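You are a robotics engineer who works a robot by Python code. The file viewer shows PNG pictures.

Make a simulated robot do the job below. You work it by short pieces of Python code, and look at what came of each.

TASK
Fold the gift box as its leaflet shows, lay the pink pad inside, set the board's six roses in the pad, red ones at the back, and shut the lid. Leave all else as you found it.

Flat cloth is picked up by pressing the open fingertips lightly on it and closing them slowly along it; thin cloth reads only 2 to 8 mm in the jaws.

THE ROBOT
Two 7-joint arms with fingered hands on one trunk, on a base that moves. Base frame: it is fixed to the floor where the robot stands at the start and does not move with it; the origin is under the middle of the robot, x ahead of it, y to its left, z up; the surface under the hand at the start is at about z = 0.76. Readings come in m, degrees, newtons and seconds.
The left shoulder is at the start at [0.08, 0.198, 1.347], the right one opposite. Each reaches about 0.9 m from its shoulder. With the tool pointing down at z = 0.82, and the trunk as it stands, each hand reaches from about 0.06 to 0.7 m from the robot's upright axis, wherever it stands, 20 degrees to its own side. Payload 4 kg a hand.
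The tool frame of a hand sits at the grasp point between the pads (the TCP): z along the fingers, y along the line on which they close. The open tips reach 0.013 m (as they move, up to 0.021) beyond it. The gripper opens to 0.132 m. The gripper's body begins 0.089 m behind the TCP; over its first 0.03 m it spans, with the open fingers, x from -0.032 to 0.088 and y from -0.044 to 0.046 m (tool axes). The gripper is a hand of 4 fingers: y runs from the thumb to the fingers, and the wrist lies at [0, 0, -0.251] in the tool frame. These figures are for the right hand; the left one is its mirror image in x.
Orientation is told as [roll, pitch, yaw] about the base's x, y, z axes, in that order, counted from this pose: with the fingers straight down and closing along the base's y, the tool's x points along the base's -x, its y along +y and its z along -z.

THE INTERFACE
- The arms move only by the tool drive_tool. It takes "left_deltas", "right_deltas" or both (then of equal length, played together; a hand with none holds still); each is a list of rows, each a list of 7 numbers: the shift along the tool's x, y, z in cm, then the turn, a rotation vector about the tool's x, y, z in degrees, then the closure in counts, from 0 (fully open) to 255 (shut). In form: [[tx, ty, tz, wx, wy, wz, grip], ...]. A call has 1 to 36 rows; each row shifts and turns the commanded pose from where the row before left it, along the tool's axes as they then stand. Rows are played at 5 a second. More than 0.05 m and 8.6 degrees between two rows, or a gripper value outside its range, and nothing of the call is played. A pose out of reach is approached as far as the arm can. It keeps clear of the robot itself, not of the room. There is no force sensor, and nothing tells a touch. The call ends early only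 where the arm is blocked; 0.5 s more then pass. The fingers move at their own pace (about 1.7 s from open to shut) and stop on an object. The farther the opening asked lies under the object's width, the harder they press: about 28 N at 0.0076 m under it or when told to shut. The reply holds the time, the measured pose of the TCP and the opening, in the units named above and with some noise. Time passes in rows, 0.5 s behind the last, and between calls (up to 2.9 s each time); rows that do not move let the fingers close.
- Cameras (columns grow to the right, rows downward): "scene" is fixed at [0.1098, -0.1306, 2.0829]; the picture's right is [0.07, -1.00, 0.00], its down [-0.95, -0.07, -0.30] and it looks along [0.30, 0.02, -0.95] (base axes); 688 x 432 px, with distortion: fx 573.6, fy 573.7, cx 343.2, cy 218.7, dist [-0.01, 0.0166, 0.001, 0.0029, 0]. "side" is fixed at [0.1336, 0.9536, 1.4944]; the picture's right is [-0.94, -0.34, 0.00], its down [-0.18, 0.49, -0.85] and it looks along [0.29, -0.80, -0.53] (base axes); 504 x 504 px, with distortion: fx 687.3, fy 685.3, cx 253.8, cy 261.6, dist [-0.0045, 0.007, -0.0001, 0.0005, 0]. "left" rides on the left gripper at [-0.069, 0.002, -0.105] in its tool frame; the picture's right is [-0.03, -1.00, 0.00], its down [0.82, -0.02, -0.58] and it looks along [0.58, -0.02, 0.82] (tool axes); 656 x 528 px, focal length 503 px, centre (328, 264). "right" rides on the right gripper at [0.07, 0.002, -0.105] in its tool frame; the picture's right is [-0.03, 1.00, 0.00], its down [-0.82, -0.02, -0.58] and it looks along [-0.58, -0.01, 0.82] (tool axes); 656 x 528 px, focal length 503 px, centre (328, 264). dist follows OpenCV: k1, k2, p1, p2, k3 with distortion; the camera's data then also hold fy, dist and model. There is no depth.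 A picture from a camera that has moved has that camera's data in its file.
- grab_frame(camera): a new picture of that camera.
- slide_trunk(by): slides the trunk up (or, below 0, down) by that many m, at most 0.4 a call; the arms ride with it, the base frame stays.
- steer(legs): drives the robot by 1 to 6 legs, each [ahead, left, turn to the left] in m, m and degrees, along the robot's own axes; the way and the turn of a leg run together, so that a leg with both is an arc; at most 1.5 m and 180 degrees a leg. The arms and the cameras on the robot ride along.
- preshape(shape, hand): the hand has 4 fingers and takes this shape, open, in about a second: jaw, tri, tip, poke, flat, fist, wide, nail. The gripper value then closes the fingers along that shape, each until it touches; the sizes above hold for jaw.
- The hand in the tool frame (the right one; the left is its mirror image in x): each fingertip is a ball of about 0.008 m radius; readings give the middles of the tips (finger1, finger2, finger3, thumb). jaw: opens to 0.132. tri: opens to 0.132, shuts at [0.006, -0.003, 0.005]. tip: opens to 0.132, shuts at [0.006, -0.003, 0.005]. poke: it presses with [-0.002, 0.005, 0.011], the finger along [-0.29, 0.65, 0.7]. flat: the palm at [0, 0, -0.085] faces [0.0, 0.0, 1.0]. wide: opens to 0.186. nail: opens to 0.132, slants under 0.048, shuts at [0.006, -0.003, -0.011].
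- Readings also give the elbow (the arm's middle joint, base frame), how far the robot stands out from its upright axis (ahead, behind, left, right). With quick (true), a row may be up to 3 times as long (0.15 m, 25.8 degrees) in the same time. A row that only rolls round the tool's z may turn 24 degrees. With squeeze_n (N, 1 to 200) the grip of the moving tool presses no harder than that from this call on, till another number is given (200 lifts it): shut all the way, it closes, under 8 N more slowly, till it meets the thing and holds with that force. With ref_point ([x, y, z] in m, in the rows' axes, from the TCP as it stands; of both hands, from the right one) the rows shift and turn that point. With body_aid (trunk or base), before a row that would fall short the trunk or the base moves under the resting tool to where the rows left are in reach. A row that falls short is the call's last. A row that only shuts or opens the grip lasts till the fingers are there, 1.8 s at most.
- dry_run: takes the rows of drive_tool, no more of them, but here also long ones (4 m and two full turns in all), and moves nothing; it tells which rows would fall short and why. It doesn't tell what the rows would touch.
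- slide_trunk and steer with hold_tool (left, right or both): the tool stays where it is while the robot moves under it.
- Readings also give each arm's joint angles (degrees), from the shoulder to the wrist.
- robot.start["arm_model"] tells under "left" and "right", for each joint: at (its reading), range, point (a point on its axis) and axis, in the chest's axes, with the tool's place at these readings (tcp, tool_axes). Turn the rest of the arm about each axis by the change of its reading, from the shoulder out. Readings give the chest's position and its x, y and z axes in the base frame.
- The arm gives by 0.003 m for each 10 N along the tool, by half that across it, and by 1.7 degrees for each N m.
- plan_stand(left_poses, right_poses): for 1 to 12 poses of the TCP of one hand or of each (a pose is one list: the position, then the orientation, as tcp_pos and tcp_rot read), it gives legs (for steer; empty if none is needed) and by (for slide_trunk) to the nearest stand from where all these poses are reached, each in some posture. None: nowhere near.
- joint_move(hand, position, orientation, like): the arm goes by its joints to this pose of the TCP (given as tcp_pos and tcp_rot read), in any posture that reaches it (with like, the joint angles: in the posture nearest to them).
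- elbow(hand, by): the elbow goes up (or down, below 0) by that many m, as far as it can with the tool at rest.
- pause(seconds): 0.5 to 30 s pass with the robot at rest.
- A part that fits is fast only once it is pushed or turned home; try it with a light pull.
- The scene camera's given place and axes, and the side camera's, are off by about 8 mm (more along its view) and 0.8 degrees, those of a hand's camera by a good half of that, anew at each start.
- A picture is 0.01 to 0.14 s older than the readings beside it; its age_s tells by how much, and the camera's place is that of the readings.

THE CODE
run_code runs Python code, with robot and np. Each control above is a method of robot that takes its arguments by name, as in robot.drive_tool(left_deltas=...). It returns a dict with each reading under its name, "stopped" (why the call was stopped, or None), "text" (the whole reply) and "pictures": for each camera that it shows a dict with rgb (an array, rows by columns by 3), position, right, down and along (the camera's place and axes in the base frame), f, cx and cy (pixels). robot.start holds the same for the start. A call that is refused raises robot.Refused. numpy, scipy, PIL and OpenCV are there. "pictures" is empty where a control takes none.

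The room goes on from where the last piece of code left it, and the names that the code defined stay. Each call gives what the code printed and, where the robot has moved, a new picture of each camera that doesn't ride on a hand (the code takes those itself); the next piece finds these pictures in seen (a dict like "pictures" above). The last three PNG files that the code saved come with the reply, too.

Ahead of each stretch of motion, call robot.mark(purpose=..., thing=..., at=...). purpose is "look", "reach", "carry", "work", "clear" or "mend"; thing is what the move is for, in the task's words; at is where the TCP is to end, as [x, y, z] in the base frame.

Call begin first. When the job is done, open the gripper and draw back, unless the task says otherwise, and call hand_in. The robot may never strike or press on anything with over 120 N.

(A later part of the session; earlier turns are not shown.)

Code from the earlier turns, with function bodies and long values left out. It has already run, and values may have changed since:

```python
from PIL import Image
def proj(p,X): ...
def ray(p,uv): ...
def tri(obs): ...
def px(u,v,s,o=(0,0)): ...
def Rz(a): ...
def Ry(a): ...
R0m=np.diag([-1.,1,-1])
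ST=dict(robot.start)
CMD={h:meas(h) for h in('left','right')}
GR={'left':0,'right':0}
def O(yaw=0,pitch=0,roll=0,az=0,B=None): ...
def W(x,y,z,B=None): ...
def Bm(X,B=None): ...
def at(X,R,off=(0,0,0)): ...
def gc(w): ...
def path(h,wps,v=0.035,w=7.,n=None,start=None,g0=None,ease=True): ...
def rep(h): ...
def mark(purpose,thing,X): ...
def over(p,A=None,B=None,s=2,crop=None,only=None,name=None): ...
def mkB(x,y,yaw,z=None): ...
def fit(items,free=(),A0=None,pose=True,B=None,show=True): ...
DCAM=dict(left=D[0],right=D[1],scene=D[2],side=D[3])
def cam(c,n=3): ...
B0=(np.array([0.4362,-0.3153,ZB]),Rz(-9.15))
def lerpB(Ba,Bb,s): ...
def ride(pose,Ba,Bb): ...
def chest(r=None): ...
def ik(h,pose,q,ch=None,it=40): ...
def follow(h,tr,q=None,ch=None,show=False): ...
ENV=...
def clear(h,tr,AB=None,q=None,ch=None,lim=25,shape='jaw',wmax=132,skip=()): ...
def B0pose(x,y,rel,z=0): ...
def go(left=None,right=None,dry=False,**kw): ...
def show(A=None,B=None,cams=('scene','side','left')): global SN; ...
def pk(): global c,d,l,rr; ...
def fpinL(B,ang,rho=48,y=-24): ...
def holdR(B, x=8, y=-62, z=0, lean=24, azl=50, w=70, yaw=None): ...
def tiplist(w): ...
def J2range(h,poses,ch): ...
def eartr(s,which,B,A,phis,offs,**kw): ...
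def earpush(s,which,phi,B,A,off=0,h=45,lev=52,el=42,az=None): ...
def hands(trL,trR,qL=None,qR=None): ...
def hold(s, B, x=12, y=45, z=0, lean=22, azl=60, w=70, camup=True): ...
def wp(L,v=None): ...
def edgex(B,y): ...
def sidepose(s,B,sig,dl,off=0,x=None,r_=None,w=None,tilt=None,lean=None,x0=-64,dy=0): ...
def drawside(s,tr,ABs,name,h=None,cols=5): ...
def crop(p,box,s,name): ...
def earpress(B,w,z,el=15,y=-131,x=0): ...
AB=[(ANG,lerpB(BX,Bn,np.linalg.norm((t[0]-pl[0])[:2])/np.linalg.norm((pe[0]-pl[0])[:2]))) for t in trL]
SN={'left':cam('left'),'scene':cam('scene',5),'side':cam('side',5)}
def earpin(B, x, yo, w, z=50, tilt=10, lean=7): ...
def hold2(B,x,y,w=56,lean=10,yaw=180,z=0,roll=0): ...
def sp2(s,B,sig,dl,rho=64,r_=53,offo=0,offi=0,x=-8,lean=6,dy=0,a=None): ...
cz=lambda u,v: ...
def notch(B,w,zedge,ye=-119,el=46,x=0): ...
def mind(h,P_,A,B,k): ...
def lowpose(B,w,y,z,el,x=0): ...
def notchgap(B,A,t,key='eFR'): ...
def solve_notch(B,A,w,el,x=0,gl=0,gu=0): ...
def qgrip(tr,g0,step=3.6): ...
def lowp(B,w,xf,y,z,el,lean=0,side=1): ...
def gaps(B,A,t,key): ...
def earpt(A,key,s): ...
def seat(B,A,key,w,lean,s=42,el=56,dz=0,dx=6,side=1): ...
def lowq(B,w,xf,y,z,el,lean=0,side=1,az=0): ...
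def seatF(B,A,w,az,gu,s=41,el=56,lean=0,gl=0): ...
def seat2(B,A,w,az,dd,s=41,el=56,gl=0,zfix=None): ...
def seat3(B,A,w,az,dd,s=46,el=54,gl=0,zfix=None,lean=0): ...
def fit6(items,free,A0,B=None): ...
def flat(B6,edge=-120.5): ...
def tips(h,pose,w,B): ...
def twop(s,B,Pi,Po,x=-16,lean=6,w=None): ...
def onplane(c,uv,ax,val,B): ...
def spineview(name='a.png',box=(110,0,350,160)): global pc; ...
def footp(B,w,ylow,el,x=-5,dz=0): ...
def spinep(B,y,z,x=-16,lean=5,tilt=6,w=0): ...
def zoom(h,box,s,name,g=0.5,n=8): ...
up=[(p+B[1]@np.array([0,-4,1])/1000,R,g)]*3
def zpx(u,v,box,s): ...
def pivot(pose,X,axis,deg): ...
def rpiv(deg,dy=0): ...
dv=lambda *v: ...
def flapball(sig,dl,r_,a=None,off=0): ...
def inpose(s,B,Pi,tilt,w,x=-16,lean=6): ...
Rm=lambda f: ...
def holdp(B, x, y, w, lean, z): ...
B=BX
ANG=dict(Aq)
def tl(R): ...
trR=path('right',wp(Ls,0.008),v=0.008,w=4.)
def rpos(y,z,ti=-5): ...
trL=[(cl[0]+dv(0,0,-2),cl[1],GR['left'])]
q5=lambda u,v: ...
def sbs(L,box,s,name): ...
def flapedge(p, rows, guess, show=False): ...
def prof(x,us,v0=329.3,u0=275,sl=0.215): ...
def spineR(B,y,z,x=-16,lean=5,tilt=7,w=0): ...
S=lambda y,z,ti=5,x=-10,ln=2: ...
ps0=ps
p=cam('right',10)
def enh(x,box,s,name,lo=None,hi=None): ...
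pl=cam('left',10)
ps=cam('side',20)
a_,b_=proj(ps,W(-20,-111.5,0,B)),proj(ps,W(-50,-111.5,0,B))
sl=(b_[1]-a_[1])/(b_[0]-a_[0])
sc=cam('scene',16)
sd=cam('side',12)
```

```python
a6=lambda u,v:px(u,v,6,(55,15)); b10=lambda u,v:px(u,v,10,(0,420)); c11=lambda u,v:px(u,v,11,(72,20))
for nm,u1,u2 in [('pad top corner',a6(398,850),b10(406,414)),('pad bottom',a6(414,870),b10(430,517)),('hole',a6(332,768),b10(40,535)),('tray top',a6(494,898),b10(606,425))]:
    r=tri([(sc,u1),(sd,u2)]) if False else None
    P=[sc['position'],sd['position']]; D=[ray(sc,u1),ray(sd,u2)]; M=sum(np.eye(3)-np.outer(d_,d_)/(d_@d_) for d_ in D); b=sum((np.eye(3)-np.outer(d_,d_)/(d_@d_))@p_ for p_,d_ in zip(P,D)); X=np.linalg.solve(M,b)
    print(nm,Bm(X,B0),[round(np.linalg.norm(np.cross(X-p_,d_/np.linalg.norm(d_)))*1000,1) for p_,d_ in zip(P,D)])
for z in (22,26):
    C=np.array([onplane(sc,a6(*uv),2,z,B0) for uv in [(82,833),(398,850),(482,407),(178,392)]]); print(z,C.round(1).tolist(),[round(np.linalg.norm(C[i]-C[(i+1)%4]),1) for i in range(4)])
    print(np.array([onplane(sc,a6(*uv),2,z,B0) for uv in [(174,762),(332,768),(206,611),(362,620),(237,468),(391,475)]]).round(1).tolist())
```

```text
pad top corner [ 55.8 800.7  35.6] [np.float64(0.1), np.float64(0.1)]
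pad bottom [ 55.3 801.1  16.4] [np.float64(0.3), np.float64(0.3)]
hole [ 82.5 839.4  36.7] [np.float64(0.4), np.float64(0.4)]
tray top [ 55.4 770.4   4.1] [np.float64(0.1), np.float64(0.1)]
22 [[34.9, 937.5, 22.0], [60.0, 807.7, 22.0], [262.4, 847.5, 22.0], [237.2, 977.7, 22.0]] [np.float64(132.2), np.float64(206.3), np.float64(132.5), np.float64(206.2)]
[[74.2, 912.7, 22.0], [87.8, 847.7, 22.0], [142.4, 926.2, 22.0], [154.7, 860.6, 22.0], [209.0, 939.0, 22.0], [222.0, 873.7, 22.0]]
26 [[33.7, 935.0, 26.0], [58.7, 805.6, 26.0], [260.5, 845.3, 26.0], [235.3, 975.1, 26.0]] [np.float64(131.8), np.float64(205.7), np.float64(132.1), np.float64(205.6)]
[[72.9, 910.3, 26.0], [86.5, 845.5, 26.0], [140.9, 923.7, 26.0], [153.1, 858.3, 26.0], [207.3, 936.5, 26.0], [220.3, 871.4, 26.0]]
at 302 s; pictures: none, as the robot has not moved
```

```python
print({k:(Bm(v,B0).round(0).tolist()) for k,v in ENV.items()})
print([ (j['range'], np.round(j['point'],3).tolist()) for j in robot.start['arm_model']['left']['joints']] if 'joints' in robot.start['arm_model']['left'] else robot.start['arm_model']['left'])
```

```text
{'table': [[-113.0, -900.0, -2.0], [470.0, -900.0, -2.0], [470.0, 1400.0, -2.0], [-113.0, 1400.0, -2.0]], 'leaflet': [[158.0, 665.0, 0.0], [191.0, 244.0, 0.0], [340.0, 257.0, 262.0], [307.0, 678.0, 262.0]], 'wall': [[470.0, -900.0, 0.0], [470.0, 1400.0, 0.0], [470.0, 1400.0, 900.0], [470.0, -900.0, 900.0]], 'rack': [[-215.0, -265.0, -700.0], [-215.0, -900.0, -700.0], [-215.0, -900.0, 1200.0], [-215.0, -265.0, 1200.0]], 'rack2': [[-215.0, -265.0, -700.0], [-900.0, -265.0, -700.0], [-900.0, -265.0, 1200.0], [-215.0, -265.0, 1200.0]]}
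{'at': [-24.13, 43.89, 7.71, 60.13, 121.65, 145.71, -124.21], 'range': [[-107.0, 107.0], [-66.0, 124.0], [-26.0, 95.0], [2.0, 147.0], [-164.0, 164.0], [-164.0, 164.0], [-172.0, 172.0]], 'point': [[0.0771, 0.1989, 0.1002], [0.0773, 0.1988, 0.0001], [0.1838, 0.1511, -0.1207], [0.3245, 0.0881, -0.1964], [0.4194, 0.0456, -0.1935], [0.5952, -0.0331, -0.1163], [0.5954, -0.0332, -0.1863]], 'axis': [[-0.002, 0.001, 1.0], [-0.4088, -0.9126, 0.0001], [-0.4088, -0.9126, 0.0001], [-0.4088, -0.9126, 0.0001], [-0.8471, 0.3794, -0.3722], [-0.4884, 0.7166, 0.498], [-0.003, 0.001, 1.0]], 'slides': [False, False, False, False, False, False, False], 'tcp': [0.5959, -0.0334, -0.3676], 'tool_axes': [[-1.0, 0.0001, -0.003], [0.0001, 1.0, -0.001], [0.003, -0.001, -1.0]]}
at 302 s; pictures: none, as the robot has not moved
```

```python
for z in (22,26,30): print('board',z,[onplane(sc,c11(*uv),2,z,B0).round(0).tolist() for uv in [(122,570),(812,598),(885,215)]],'foot',onplane(sc,c11(826,638),2,4,B0).round(0))
print('tray',[onplane(sc,a6(*uv),2,4,B0).round(0).tolist() for uv in [(46,878),(494,898),(632,117)]])
for z in (50,58,66): print('tops',z,[onplane(sc,c11(*uv),2,z,B0).round(0)[:2].tolist() for uv in [(160,408),(415,422),(680,435),(215,172),(468,182),(725,192)]])
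for z in (30,36): print('bottoms',z,[onplane(sc,c11(*uv),2,z,B0).round(0)[:2].tolist() for uv in [(208,465),(460,478),(715,487),(260,225),(510,235),(762,247)]])
crop(sc,(0,0,688,432),1.6,'a.png'); crop(sd,(0,0,504,504),2,'b.png')
```

```text
board 22 [[260.0, 991.0, 22.0], [293.0, 830.0, 22.0], [395.0, 850.0, 22.0]] foot [292. 833.   4.]
board 26 [[258.0, 989.0, 26.0], [291.0, 828.0, 26.0], [393.0, 848.0, 26.0]] foot [292. 833.   4.]
board 30 [[256.0, 986.0, 30.0], [289.0, 826.0, 30.0], [391.0, 845.0, 30.0]] foot [292. 833.   4.]
tray [[18.0, 955.0, 4.0], [55.0, 770.0, 4.0], [426.0, 845.0, 4.0]]
tops 50 [[289.0, 981.0], [300.0, 921.0], [312.0, 860.0], [352.0, 992.0], [364.0, 933.0], [376.0, 873.0]]
tops 58 [[285.0, 975.0], [296.0, 916.0], [307.0, 855.0], [347.0, 987.0], [359.0, 928.0], [371.0, 869.0]]
tops 66 [[281.0, 970.0], [292.0, 911.0], [303.0, 851.0], [343.0, 982.0], [355.0, 923.0], [367.0, 864.0]]
bottoms 30 [[287.0, 977.0], [298.0, 918.0], [311.0, 858.0], [352.0, 990.0], [364.0, 931.0], [375.0, 871.0]]
bottoms 36 [[284.0, 973.0], [295.0, 914.0], [308.0, 855.0], [348.0, 986.0], [360.0, 927.0], [372.0, 867.0]]
at 302 s; pictures: a.png, b.png
```

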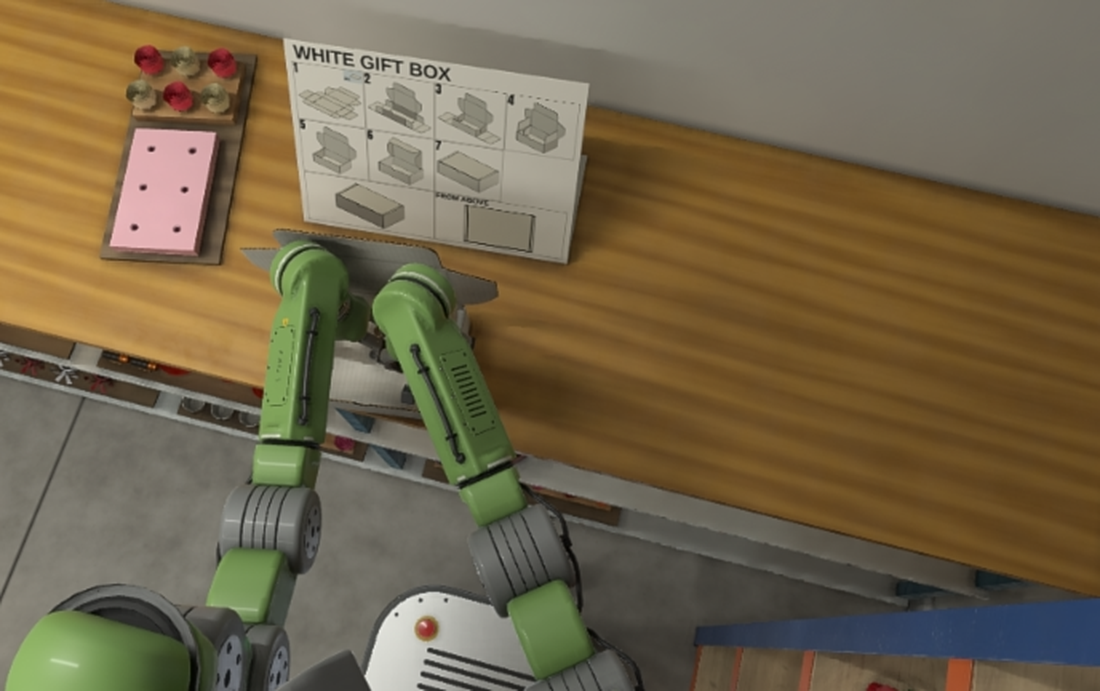

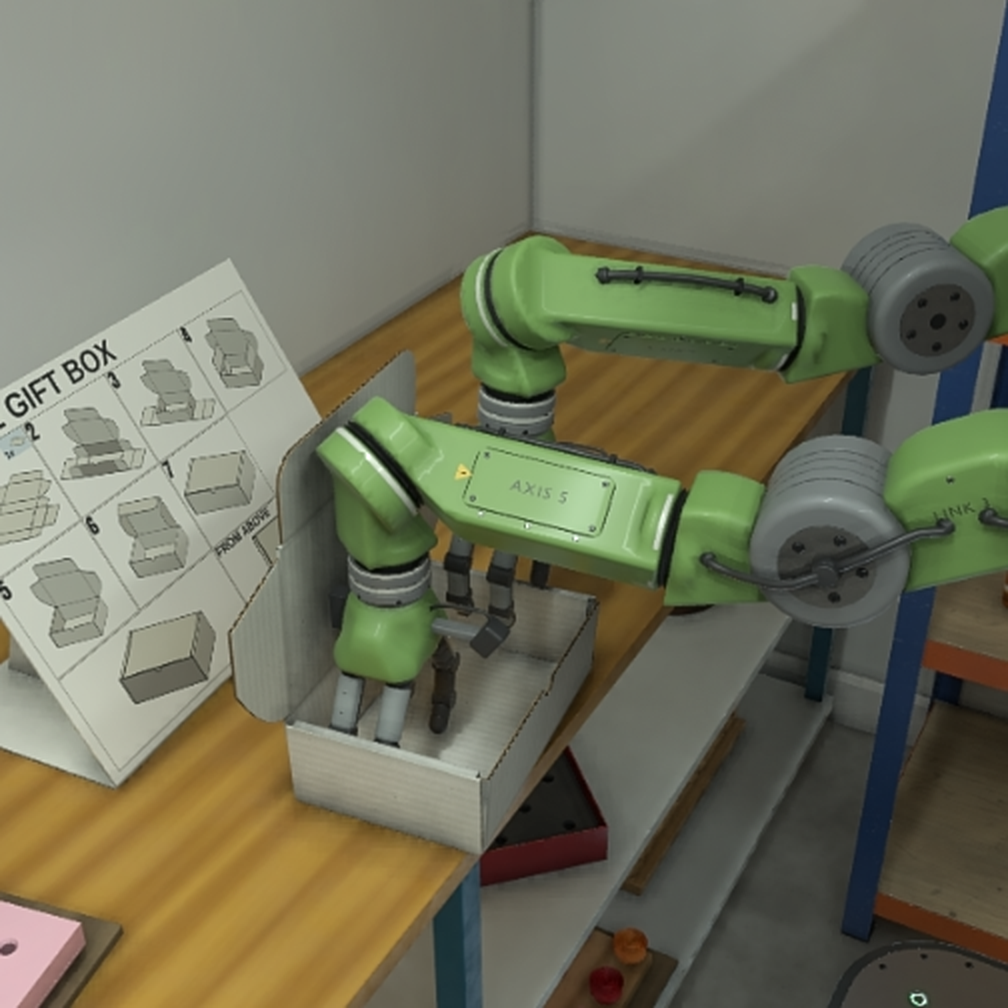

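```python
def lidpt(B,s,lam,y,off=8.85):
    l_=np.radians(lam); return W(79.9-s*np.sin(l_)-off*np.cos(l_),y,73.1+s*np.cos(l_)-off*np.sin(l_),B)
def lidR(lam,off=8.85,s=122,w=10,y=-82,pit=-28):
    R=O(yaw=0,pitch=pit,roll=10,B=B); return at(lidpt(B,s,lam,y,off),R,(-18,0,5))+(gc(w),)
Ls=[S(118,96),lidR(1.5,40,s=95,w=30,pit=-16),lidR(1.5,12),lidR(-12),lidR(-25)]
tr=qgrip(path('right',wp(Ls[:3],0.03)+wp(Ls[3:],0.015),w=6),GR['right'])
print(len(tr)); Q=clear('right',tr,(dict(ANG,lid=-22),B),lim=15); clear('right',tr[:-5],(ANG,B),lim=15)
print(hands([CMD['left']+(GR['left'],)]*len(tr),tr)); print(Q[::3].round(0))
```

```text
11
right maxerr 0.1 at 10 margins [ 67.  76.  43.  34. 118.  42. 144.] end [-36.  24.  41.  47.  25. -99. -28.] maxstep 7.0
   {'lid/tip': (-1, 10), 'bR/tip': (3, 0), 'sR/tip': (4, 0), 'eFR/tip': (7, 0), 'dR/tip': (10, 10)}
right maxerr 0.1 at 0 margins [ 67.  76.  43.  34. 118.  42. 151.] end [ -40.   10.   51.   57.   27. -108.  -21.] maxstep 7.0
   {'bR/tip': (3, 0), 'sR/tip': (4, 0), 'lid/tip': (5, 5), 'eFR/tip': (7, 0), 'dR/tip': (13, 5), 'lid/fing': (14, 5), 'tuck/tip': (14, 5), 'tuck/fing': (14, 5)}
(26, 0, 'body', 'fing')
[[ -38.   21.   43.   36.   44. -119.  -18.]
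 [ -38.   13.   52.   49.   40. -117.  -18.]
 [ -39.   13.   49.   55.   27. -106.  -23.]
 [ -36.   22.   42.   48.   25. -100.  -27.]]
at 302 s; pictures: none, as the robot has not moved
```

```python
mark('work','lid: bend it back so that it stays open',tr[-1][0])
back=path('right',wp([lidR(-10),lidR(3,25)],0.03),w=6,start=tr[-1][:2],g0=tr[-1][2])
go(right=tr+back); rep('left')
show(ANG,B,('scene','side','right'))
over(SN['scene'],ANG,B,s=5,crop=(140,120,340,280),name='a.png')
```

```text
right tcp(box) [ 31.1 -81.9 189.4] err [ 0.8 -0.6 -0.2] [0.2 0.1 0.2] open 0.0086 q [-40.8, 6.0, 52.8, 60.1, 27.8, -109.8, -19.7]
left tcp(box) [25.4 47.3 16. ] err [ 1.5 -0.4  9.3] [-0.2 -0.4  0. ] open 0.0571 q [11.5, -3.1, 54.7, 44.1, 39.6, -117.3, -54.0]
at 306 s; pictures: scene, side, b.png, c.png, a.png
```

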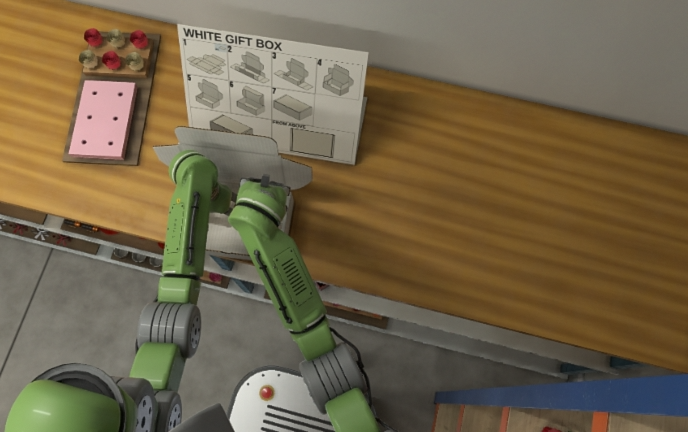

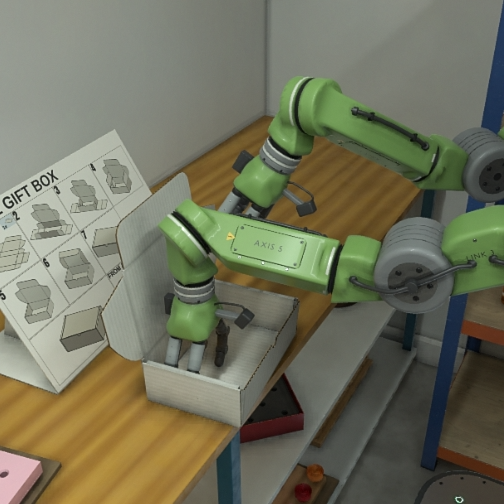

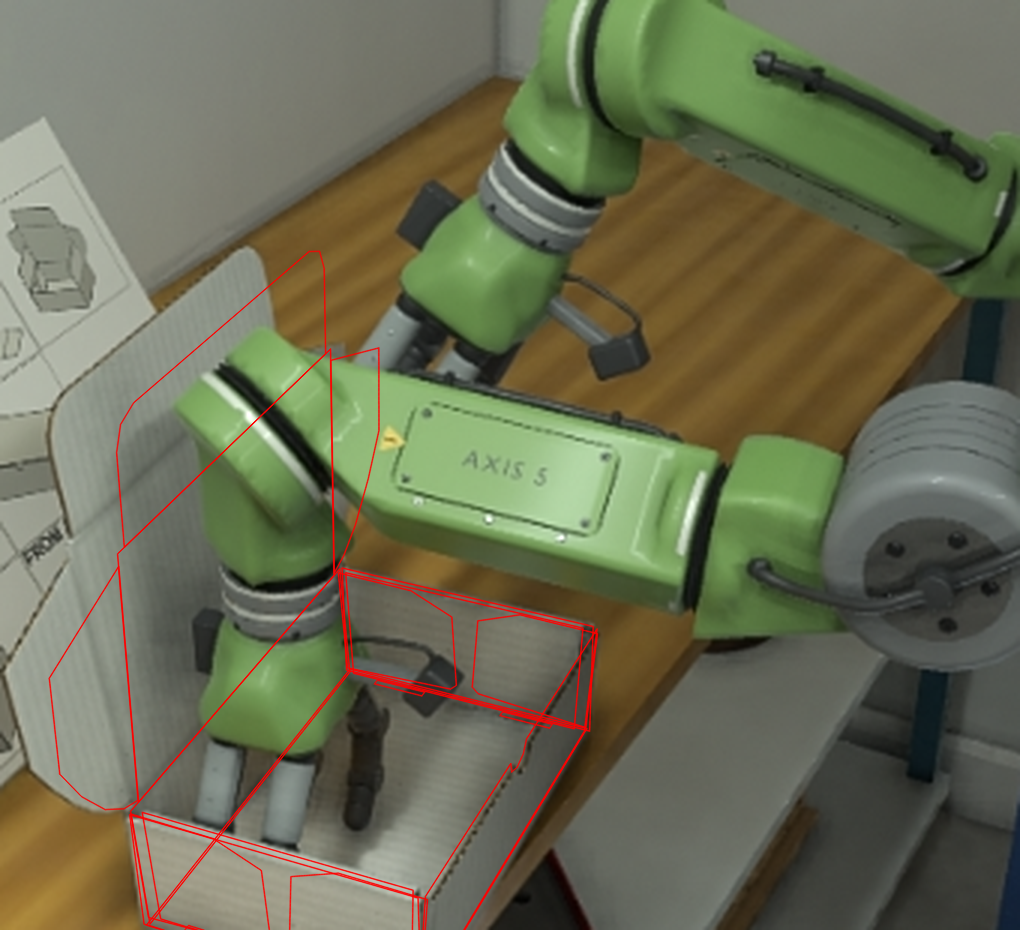

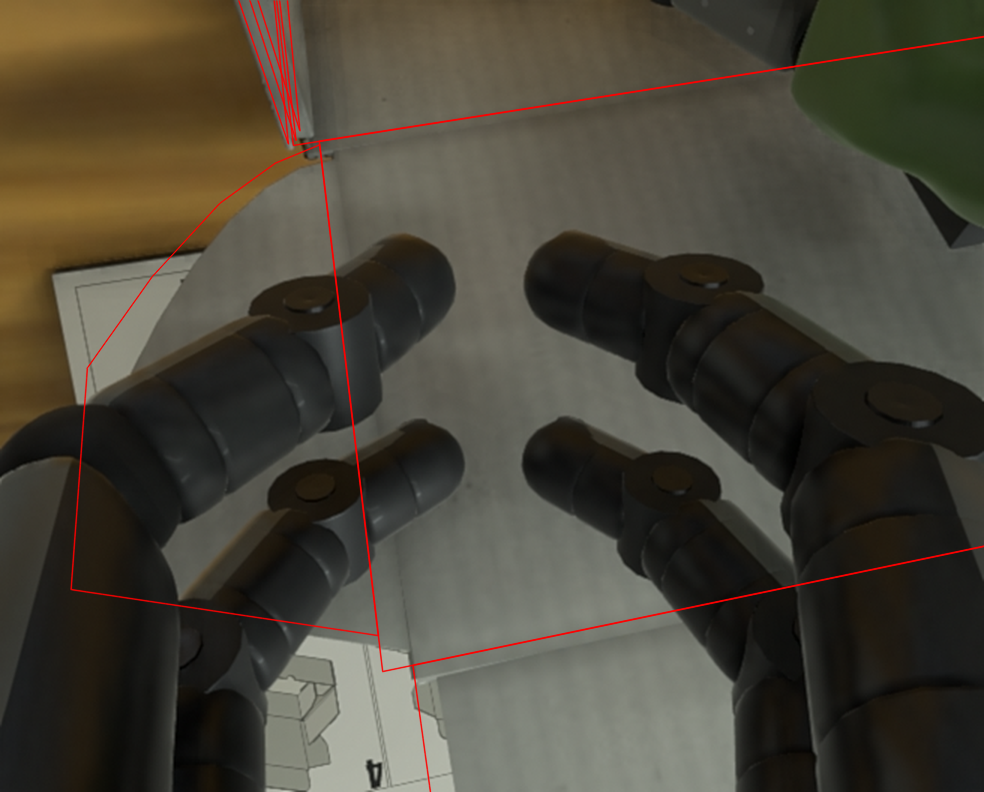

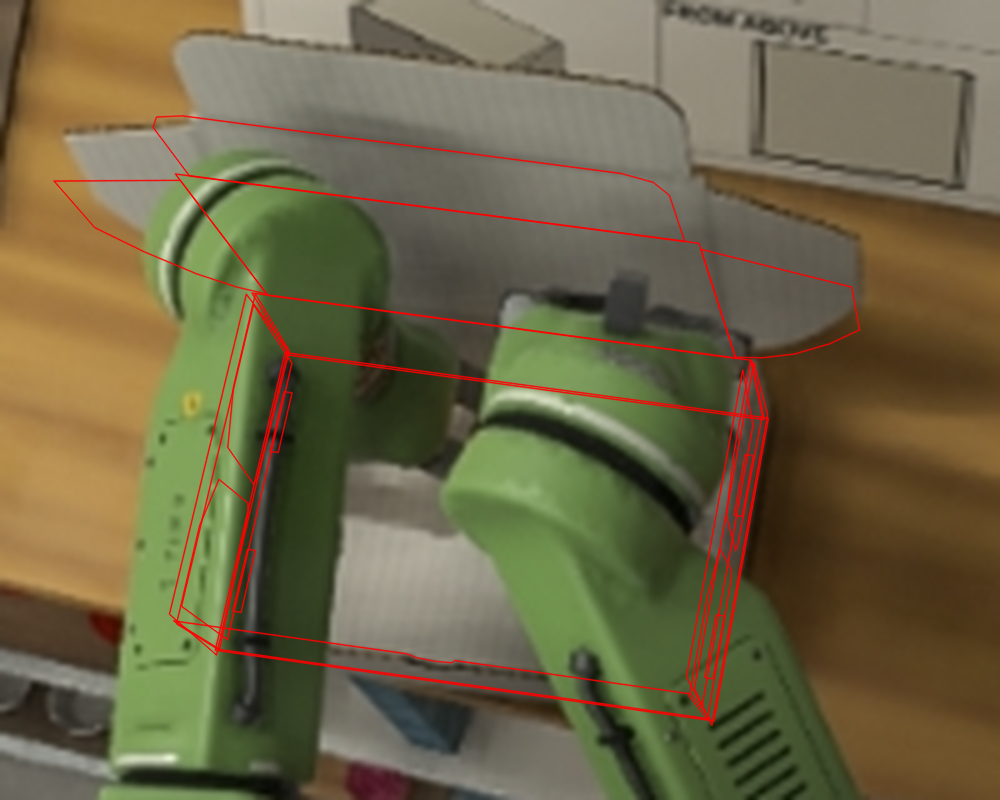

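```python
sc2=SN['scene']; crop(sc2,(200,340,420,432),5,'a.png'); crop(sc2,(0,190,300,320),4,'b.png')
RB=mkB(-0.0593,0.0071,-9.1,0)
for z in (200,300,400): print(z,[onplane(sc2,uv,2,z,RB).round(0)[:2].tolist() for uv in [(228,430),(232,405),(240,382),(255,369),(275,366),(295,369)]])
print(Bm(RB[0],B0), robot.start.get('stands out'))
pk(); it=[(SN['scene'],px(174,47,5,(140,120)),'tuck',3),(SN['scene'],px(64,132,5,(140,120)),'dL',5),(SN['scene'],px(860,240,5,(140,120)),'dR',5),(SN['scene'],px(703,180,5,(140,120)),'lid',3)]
_,A=fit(it,['lid'],ANG,pose=False,B=B); ANG['lid']=A['lid']
```

```text
200 [[7.0, 219.0], [80.0, 229.0], [153.0, 226.0], [203.0, 191.0], [227.0, 132.0], [234.0, 68.0]]
300 [[17.0, 202.0], [86.0, 212.0], [155.0, 208.0], [202.0, 175.0], [225.0, 120.0], [232.0, 59.0]]
400 [[26.0, 184.0], [92.0, 194.0], [156.0, 190.0], [201.0, 160.0], [223.0, 107.0], [230.0, 49.0]]
[-540.5  239.5 -762.4] [0.695, 0.275, 0.286, 0.452]
pose [0.4786 0.1615 0.7624] -2.9 in B0 [-34.  477.4   0. ] {'lid': np.float64(-5.2)} res [2.1 1.3 0.7 2.1]
at 306 s; pictures: a.png, b.png
```

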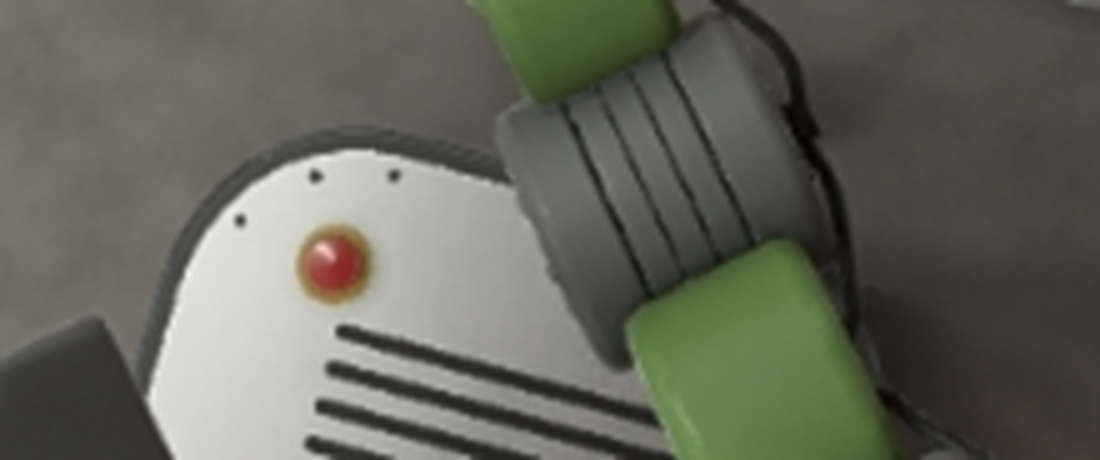

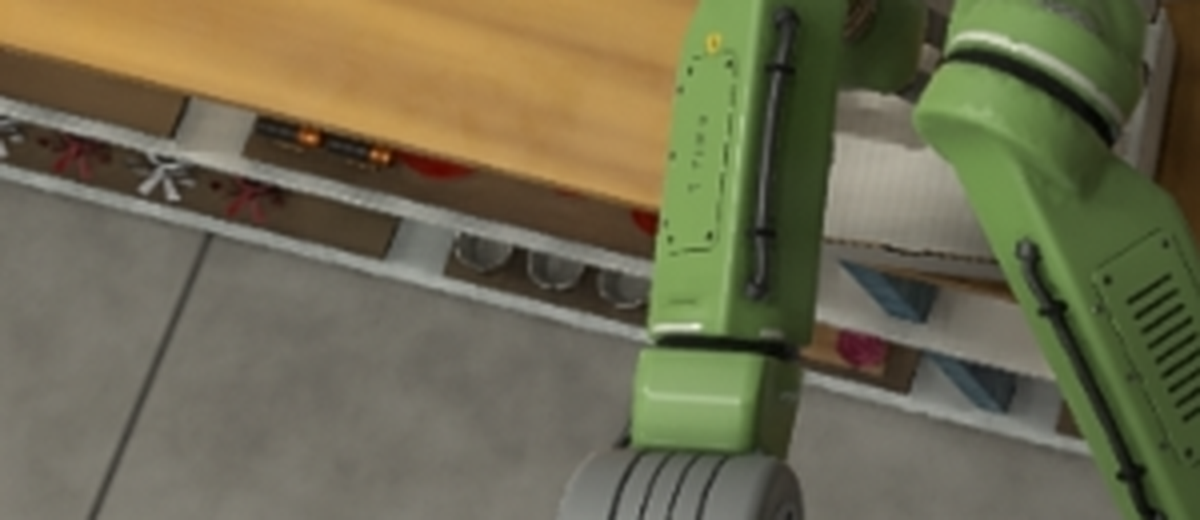

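```python
for z in (-600,-500,-400,-300): print(z,[onplane(sc2,px(*uv,4,(0,190)),2,z,B0).round(0)[:2].tolist() for uv in [(0,178),(640,338),(0,108),(640,270)]])
C=np.array([onplane(sc,a6(*uv),2,35.6,B0) for uv in [(82,833),(398,850),(482,407),(178,392)]]); cen=C.mean(0); ax=(C[2]+C[3]-C[0]-C[1])/2; pyaw=np.degrees(np.arctan2(ax[1],ax[0]))
print(cen,pyaw,[round(np.linalg.norm(C[i]-C[(i+1)%4]),1) for i in range(4)])
PB=B0pose(cen[0],cen[1],pyaw,35.6)   # pad top centre, x along its length
ROS=np.array([(286,976),(297,917),(309,856),(349,988),(361,929),(372,869)],float)
def stand(x,y,rel,z): b=B0pose(x,y,rel); return (np.array([b[0][0],b[0][1],z]),b[1])
Bn=B0pose(8,520,0)
def study(ch,pit=18,Bq=Bn):
    q=np.array(ST['left_joint angles'],float)
    L=[('padpick',at(W(-72,0,-7,PB),O(yaw=180,pitch=-12,B=PB),(0,0,5)))]
    L+=[('padplace',at(W(-3,-60,85,Bq),O(yaw=180,pitch=12,az=90,B=Bq),(0,0,5)))]
    L+=[(f'r{i}',at(W(*r_,45,B0),O(yaw=180,pitch=-pit,az=11,B=B0),(0,0,5))) for i,r_ in enumerate(ROS) if i in(0,3,5)]
    L+=[(f'h{x},{y}',at(W(x,y,z,Bq),O(yaw=180,pitch=-pit,B=Bq),(0,0,5))) for x,y,z in [(-33,68,45),(-33,68,110),(33,-68,45),(-33,-68,45)]]
    for nm,P_ in L:
        q1,e,_=ik('left',P_,q,ch,80); print(' ',nm,round(e,1),q1.round(0),J2range('left',[P_],ch))
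for st in [(-425,690,-20,1.25),(-440,720,-30,1.26)]: print(st); study(stand(*st))
```

```text
-600 [[-125.0, 1439.0], [-120.0, 845.0], [-66.0, 1466.0], [-63.0, 865.0]]
-500 [[-137.0, 1371.0], [-132.0, 808.0], [-81.0, 1397.0], [-78.0, 827.0]]
-400 [[-149.0, 1303.0], [-144.0, 770.0], [-96.0, 1327.0], [-93.0, 789.0]]
-300 [[-161.0, 1234.0], [-156.0, 733.0], [-111.0, 1257.0], [-109.0, 750.0]]
[143.37652196 884.60802894  35.6       ] 11.190000059467147 [np.float64(130.8), np.float64(204.2), np.float64(131.2), np.float64(204.0)]
(-425, 690, -20, 1.25)
  padpick 0.0 [  22.  -42.   71.   76.   36. -114.  -43.] [(22, -13, -41)]
  padplace 0.0 [ -29.  -11.   80.   34.   47. -116.   89.] [(-29, 14, -7)]
  r0 0.0 [  33.   13.   46.   43.   31. -100.  -61.] [(33, 22, 11)]
  r3 0.0 [ 32.  35.  29.  29.  27. -90. -65.] [(32, 37, 29)]
  r5 0.0 [ 20.  39.  26.  26.  22. -87. -53.] [(20, 40, 30)]
  h-33,68 0.0 [ -36.  -41.   76.   71.   24. -116.    2.] [(-35, -10, -38)]
  h-33,68 0.0 [ -36.  -40.   80.   76.   33. -132.    9.] [(-35, -4, -33)]
  h33,-68 0.0 [ -38.   -1.   60.   41.   21. -111.    3.] [(-38, 15, -2)]
  h-33,-68 0.0 [ -46.  -10.   67.   45.   22. -116.   12.] [(-46, 10, -11)]
(-440, 720, -30, 1.26)
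  padpick 0.0 [  31.  -44.   70.   78.   35. -112.  -44.] [(31, -15, -44)]
  padplace 0.0 [ -21.  -12.   80.   34.   45. -114.   89.] [(-21, 13, -9)]
  r0 0.0 [ 43.   9.  47.  44.  31. -99. -61.] [(43, 20, 7)]
  r3 0.0 [ 42.  31.  31.  31.  27. -90. -65.] [(42, 34, 28)]
  r5 0.0 [ 30.  35.  29.  28.  22. -88. -53.] [(30, 37, 28)]
  h-33,68 0.0 [ -27.  -42.   75.   71.   23. -115.    3.] [(-27, -11, -39)]
  h-33,68 0.0 [ -27.  -42.   80.   75.   32. -130.   10.] [(-27, -5, -35)]
  h33,-68 0.1 [ -30.   -1.   59.   42.   20. -110.    4.] [(-29, 14, -3)]
  h-33,-68 0.0 [ -37.  -10.   65.   46.   21. -115.   13.] [(-37, 9, -11)]
at 306 s; pictures: none, as the robot has not moved
```

```python
Bn=B0pose(8,570,0); STN=(-420,760,-15); chN=stand(*STN,1.25); study(chN,20,Bn)
chNow=chest()
def tonow(pose,chN=chN): # pose wanted after the drive -> pose to take before it (trunk move included)
    return (chNow[0]+chNow[1]@chN[1].T@(pose[0]-chN[0]),chNow[1]@chN[1].T@pose[1])
pre=at(W(-100,0,85,PB),O(yaw=180,pitch=-12,B=PB),(0,0,5)); preN=tonow(pre); print('pre now',Bm(preN[0],B0))
cl=CMD['left']; h0=(cl[0]+dv(0,0,5.3),cl[1])
N=9; s=np.r_[0.04,0.13,0.27,0.42,0.58,0.73,0.87,0.96,1.]
drag=[h0+(GR['left'],)]+[ride(h0,B,lerpB(B,Bn,t))+(GR['left'],) for t in s]
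e=drag[-1]
up=path('left',wp([(e[0]+dv(-8,0,70,Bn),e[1],e[2]),(e[0]+dv(-50,-5,125,Bn),O(yaw=180,pitch=-6,az=10,B=Bn),e[2]),preN+(e[2],)],0.04),start=e[:2],g0=e[2])
trL=drag+up
parkN=(chN[0]+chN[1]@np.array([0.40,-0.38,0.89-1.25]),chN[1]@Rz(-20)@R0m); park=tonow(parkN); print('park now',Bm(park[0],B0))
cr=CMD['right']
trR=path('right',wp([(cr[0]+dv(-40,-90,5),O(yaw=0,pitch=-18,roll=6,az=-8,B=B),GR['right']),park+(gc(50),)],0.04))
print(len(trL),len(trR))
AB=[(ANG,lerpB(B,Bn,t)) for t in np.r_[0,s]]
clear('left',trL,AB,lim=15,skip=('floor','table')); clear('right',trR,AB,lim=40); print(hands(trL,trR)); print(follow('left',trL)[0][::3].round(0))
go(left=trL,right=trR,dry=True)
```

```text
padpick 0.1 [   2.  -39.   72.   71.   33. -115.  -29.] [(2, -10, -37)]
  padplace 0.0 [ -36.   -1.   79.   22.   43. -110.   87.] [(-36, 19, 0)]
  r0 0.0 [ 18.  10.  47.  45.  27. -98. -52.] [(18, 20, 7)]
  r3 0.0 [ 19.  31.  32.  32.  24. -89. -57.] [(19, 34, 29)]
  r5 0.1 [  7.  42.  23.  24.  17. -84. -46.] [(7, 43, 30)]
  h-33,68 0.0 [ -43.  -34.   74.   65.   21. -115.    4.] [(-43, -5, -32)]
  h-33,68 0.0 [ -43.  -34.   80.   68.   29. -129.    9.] [(-43, 0, -28)]
  h33,-68 0.0 [ -45.    8.   54.   36.   17. -107.    3.] [(-45, 20, 7)]
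  h-33,-68 0.0 [ -52.   -1.   61.   40.   18. -112.   12.] [(-52, 15, -3)]
pre now [-118.2  462.7  152.3]
Traceback (most recent call last):
  File "code244", line 10, in <module>
    up=path('left',wp([(e[0]+dv(-8,0,70,Bn),e[1],e[2]),(e[0]+dv(-50,-5,125,Bn),O(yaw=180,pitch=-6,az=10,B=Bn),e[2]),preN+(e[2],)],0.04),start=e[:2],g0=e[2])
                             ~~^^^^^^^^^^^^
  File "code199", line 2, in <lambda>
    p,R=CMD['left']; dv=lambda *v:B[1]@np.array(v)/1000
                                       ~~~~~~~~^^^
ValueError: setting an array element with a sequence. The requested array has an inhomogeneous shape after 1 dimensions. The detected shape was (4,) + inhomogeneous part.
at 306 s; pictures: none, as the robot has not moved
```

```python
dB=lambda Bq,*v:Bq[1]@np.array(v,float)/1000
pre=at(W(-108,55,90,PB),O(yaw=180,pitch=-12,B=PB),(0,0,5)); preN=tonow(pre); print('pre now',Bm(preN[0],B0))
up=path('left',wp([(e[0]+dB(Bn,-10,-2,72),e[1],e[2]),(e[0]+dB(Bn,-60,-30,125),O(yaw=180,pitch=-6,az=12,B=Bn),e[2]),preN+(e[2],)],0.04),start=e[:2],g0=e[2])
trL=drag+up
parkN=(chN[0]+chN[1]@np.array([0.40,-0.38,0.89-1.25]),chN[1]@Rz(-20)@R0m); park=tonow(parkN); print('park now',Bm(park[0],B0))
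cr=CMD['right']
trR=path('right',wp([(cr[0]+dv(-40,-90,5),O(yaw=0,pitch=-18,roll=6,az=-8,B=B),GR['right']),park+(gc(50),)],0.04))
print(len(trL),len(trR))
AB=[(ANG,lerpB(B,Bn,t)) for t in np.r_[0,s]]
clear('left',trL,AB,lim=15,skip=('floor','table')); clear('right',trR,AB,lim=40); print(hands(trL,trR)); print(follow('left',trL)[0][::3].round(0))
go(left=trL,right=trR,dry=True)
```

```text
pre now [-149.6  508.6  157.4]
park now [-141.3 -138.8  154.2]
19 16
left maxerr 0.0 at 14 margins [ 87.  16.  15.  30. 111.  24.  99.] end [  10.  -50.   80.   90.   50. -140.  -21.] maxstep 14.0
   {'bL/fing': (2, 0), 'eKL/fing': (4, 9), 'sL/fing': (7, 9), 'eFL/fing': (10, 9), 'lid/body': (15, 9)}
right maxerr 0.0 at 11 margins [ 67.  30.   3.  56.  95.   6. 138.] end [  30.  -29.   86.   58.   66. -155.  -34.] maxstep 8.0
   {}
(49, 0, 'wrist', 'fing')
[[  11.   -2.   54.   43.   39. -117.  -54.]
 [  14.    3.   50.   41.   38. -116.  -59.]
 [  18.   13.   43.   36.   37. -112.  -68.]
 [  20.   20.   38.   32.   35. -110.  -73.]
 [  20.   11.   56.   36.   46. -128.  -62.]
 [  17.  -27.   80.   63.   52. -137.  -37.]
 [  10.  -50.   80.   90.   50. -140.  -21.]]
dry 19 left hand would fall short: row 19 (row 19: the arm would meet the robot's body; short by 0.009 m and 1.0 degrees; another posture of the arm reaches the last pose; with body_aid the robot looks for a place from which the rows are in reach)
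left fingertips at the last pose, as now bent (base frame): [[0.363, 0.171, 0.912], [0.397, 0.181, 0.92], [0.375, 0.251, 0.92], [0.342, 0.24, 0.913]]
right fingertips at the last pose, as now bent (base frame): [[0.265, -0.41, 0.909], [0.297, -0.428, 0.91], [0.284, -0.451, 0.909], [0.252, -0.432, 0.909]]
at 306 s; pictures: scene, side
```

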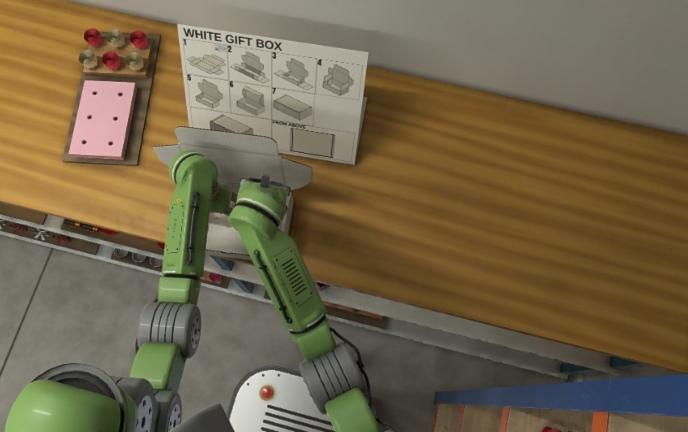

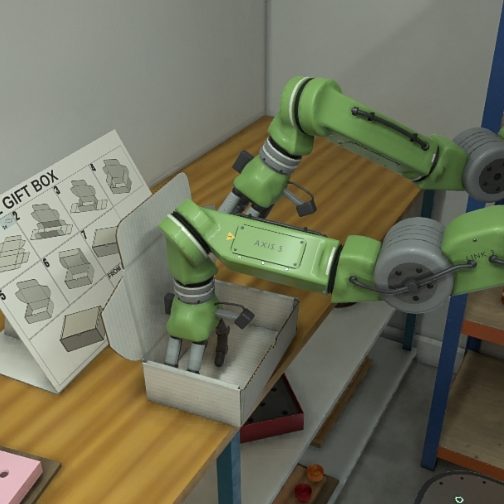

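```python
STN=(-500,760,-15); chN=stand(*STN,1.28)
pre=at(W(-108,45,85,PB),O(yaw=180,pitch=-12,B=PB),(0,0,5)); preN=tonow(pre,chN); print('pre now',Bm(preN[0],B0))
up=path('left',wp([(e[0]+dB(Bn,-3,-8,25),e[1],e[2]),(e[0]+dB(Bn,-22,-28,85),O(yaw=180,pitch=-4,az=10,B=Bn),e[2]),preN+(e[2],)],0.04),start=e[:2],g0=e[2])
trL=drag+up
parkN=(chN[0]+chN[1]@np.array([0.46,-0.40,0.88-1.28]),chN[1]@Rz(-25)@Ry(-15)@R0m); park=tonow(parkN,chN); print('park now',Bm(park[0],B0),'then',Bm(parkN[0],B0))
trR=path('right',wp([(cr[0]+dv(-30,-90,0),O(yaw=0,pitch=-22,roll=6,az=-8,B=B),GR['right']),park+(gc(50),)],0.04))
print(len(trL),len(trR))
clear('left',trL,AB,lim=15,skip=('floor','table')); clear('right',trR,AB,lim=40); print(hands(trL,trR)); print(follow('left',trL)[0][::3].round(0))
r=go(left=trL,right=trR,dry=True)
```

```text
pre now [-67.9 520.1 122.3]
park now [ -81.4 -159.   114.2] then [-159.2  254.6  117.6]
17 16
left maxerr 0.0 at 9 margins [ 87.  33.  15.  30. 119.  37.  99.] end [   9.  -33.   80.   65.   41. -126.  -30.] maxstep 12.0
   {'bL/fing': (2, 0), 'eKL/fing': (4, 9), 'sL/fing': (7, 9), 'eFL/fing': (10, 9), 'lid/body': (15, 9)}
right maxerr 0.0 at 9 margins [ 67.  38.  23.  58. 116.  27. 125.] end [  29.  -19.   58.   78.   47. -128.  -47.] maxstep 6.0
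   {}
(51, 0, 'wrist', 'fing')
[[  11.   -2.   54.   43.   39. -117.  -54.]
 [  14.    3.   50.   41.   38. -116.  -59.]
 [  18.   13.   43.   36.   37. -112.  -68.]
 [  20.   20.   38.   32.   35. -110.  -73.]
 [  18.    5.   59.   40.   44. -125.  -56.]
 [  12.  -27.   79.   60.   42. -126.  -34.]]
dry 17 every row is in reach
left fingertips at the last pose, as now bent (base frame): [[0.445, 0.169, 0.877], [0.479, 0.18, 0.885], [0.458, 0.25, 0.885], [0.425, 0.238, 0.878]]
right fingertips at the last pose, as now bent (base frame): [[0.325, -0.44, 0.865], [0.353, -0.459, 0.875], [0.338, -0.482, 0.874], [0.309, -0.461, 0.864]]
at 306 s; pictures: scene, side
```

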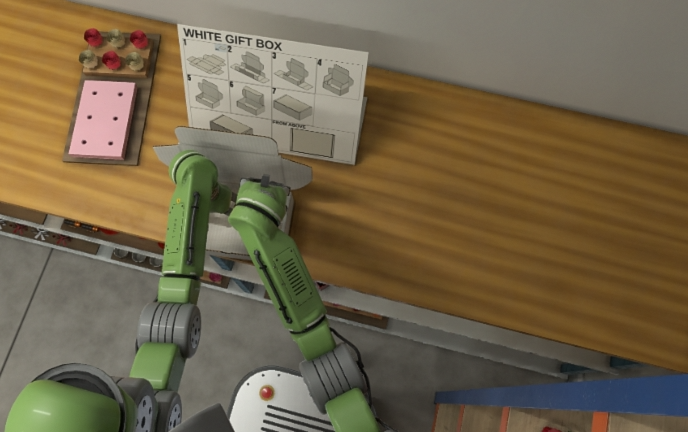

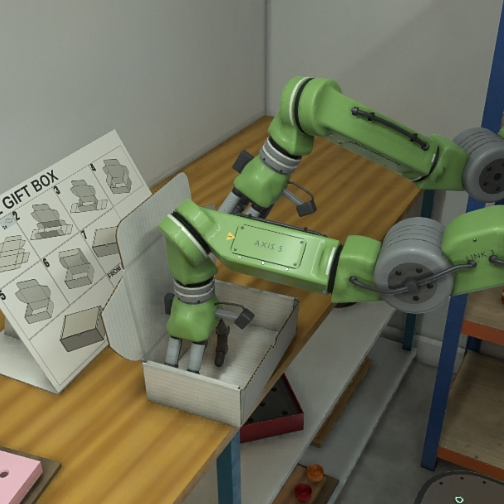

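```python
mark('carry','gift box: slide it fully onto the bench',drag[-1][0])
go(left=drag,right=trR[:10])
over(cam('scene',3),ANG,Bn,s=5,crop=(110,100,310,260),name='a.png'); over(cam('side',3),ANG,Bn,s=3,crop=(20,130,340,470),name='b.png')
```

```text
left tcp(box) [ 80.1 131.8  14.4] err [-0.6 -0.5  2.4] [0.  0.2 0. ] open 0.0556 q [20.2, 18.8, 39.4, 32.7, 35.9, -110.8, -72.3]
right tcp(box) [ -70.8 -429.4  161.5] err [ 0.7 -1.2 -2.3] [ 0.1 -0.2  0.1] open 0.0214 q [-2.6, -31.2, 74.2, 78.8, 45.7, -134.6, -22.3]
at 309 s; pictures: scene, side, a.png, b.png
```

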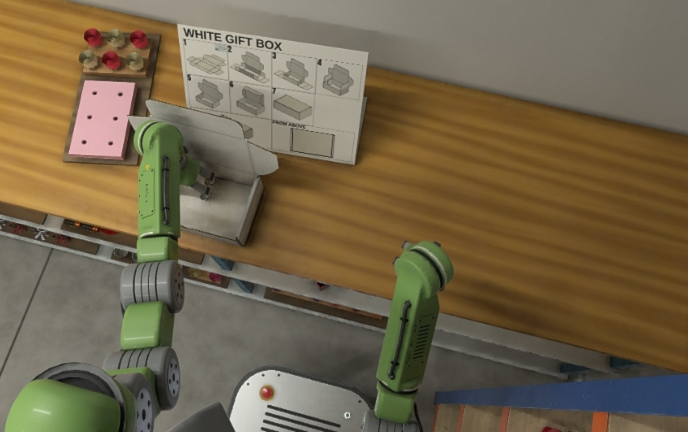

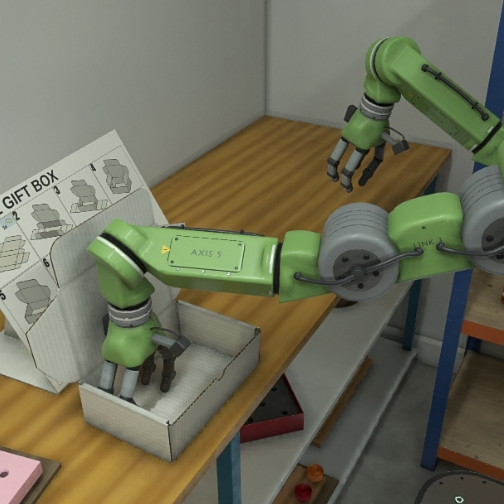

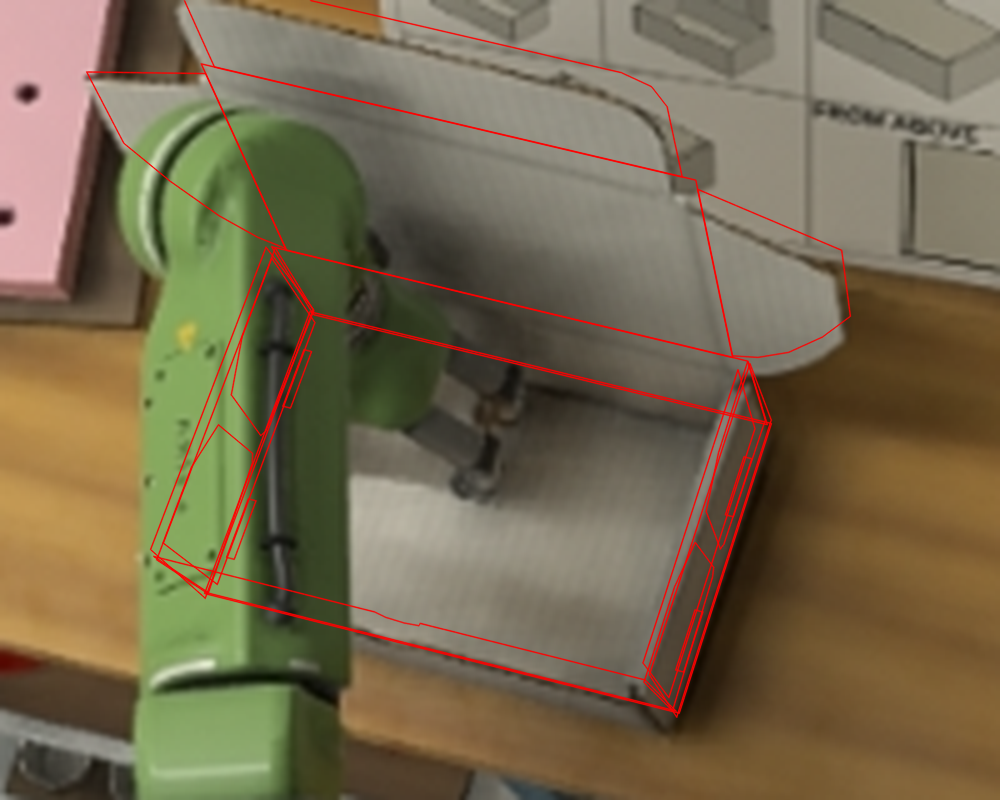

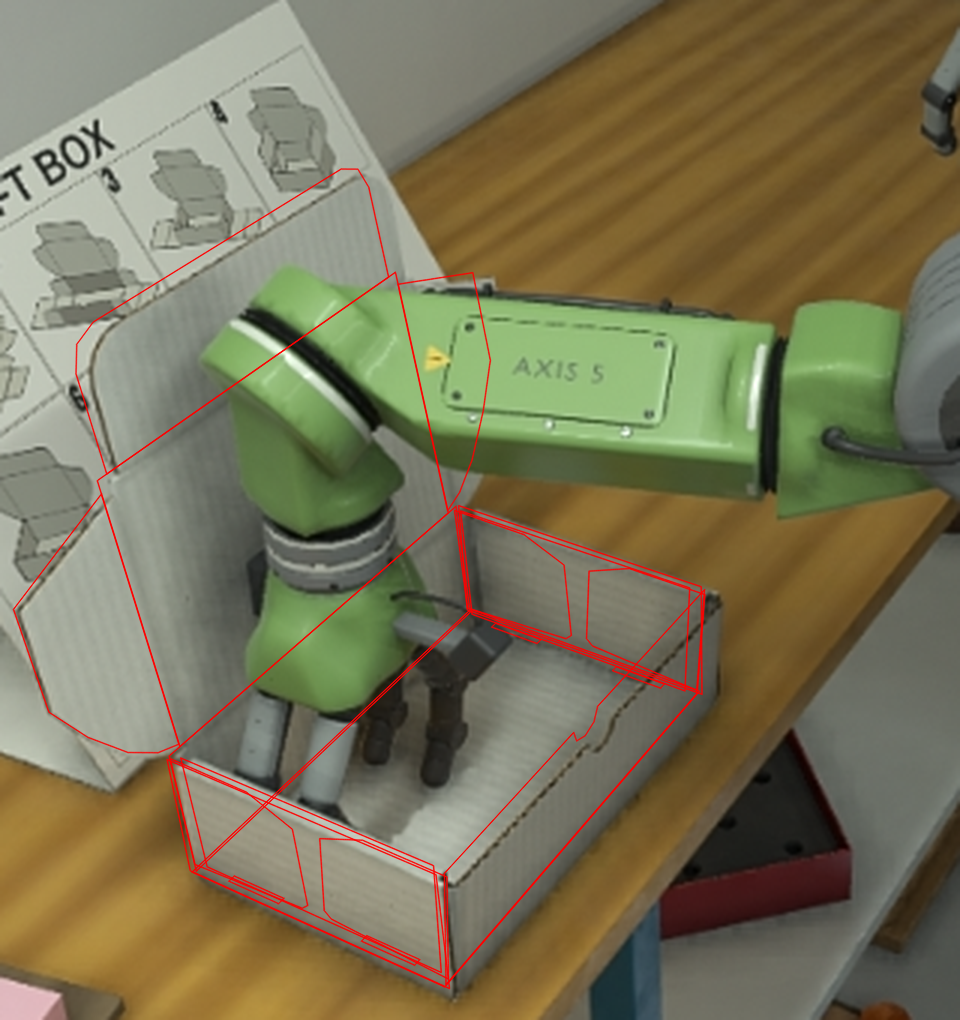

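```python
mark('clear','gift box',up[-1][0])
go(left=up,right=trR[10:])
SN={'scene':cam('scene',6),'side':cam('side',6)}
over(SN['scene'],ANG,Bn,s=5,crop=(110,90,310,260),name='a.png'); crop(SN['side'],(20,150,340,490),3,'b.png'); crop(SN['scene'],(110,90,310,260),5,'c.png')
```

```text
left tcp(box) [-29.3  44.9 124.1] err [-0.2 -1.2  1.8] [ 0.3 -0.   0.2] open 0.0555 q [9.5, -33.4, 79.0, 67.6, 41.2, -126.9, -29.3]
right tcp(box) [-116.6 -626.8  112.6] err [-0.5  0.7 -1.6] [-0.1  0.1  0.1] open 0.0503 q [28.7, -23.3, 64.9, 73.3, 44.4, -124.5, -50.0]
at 311 s; pictures: scene, side, a.png, b.png, c.png
```

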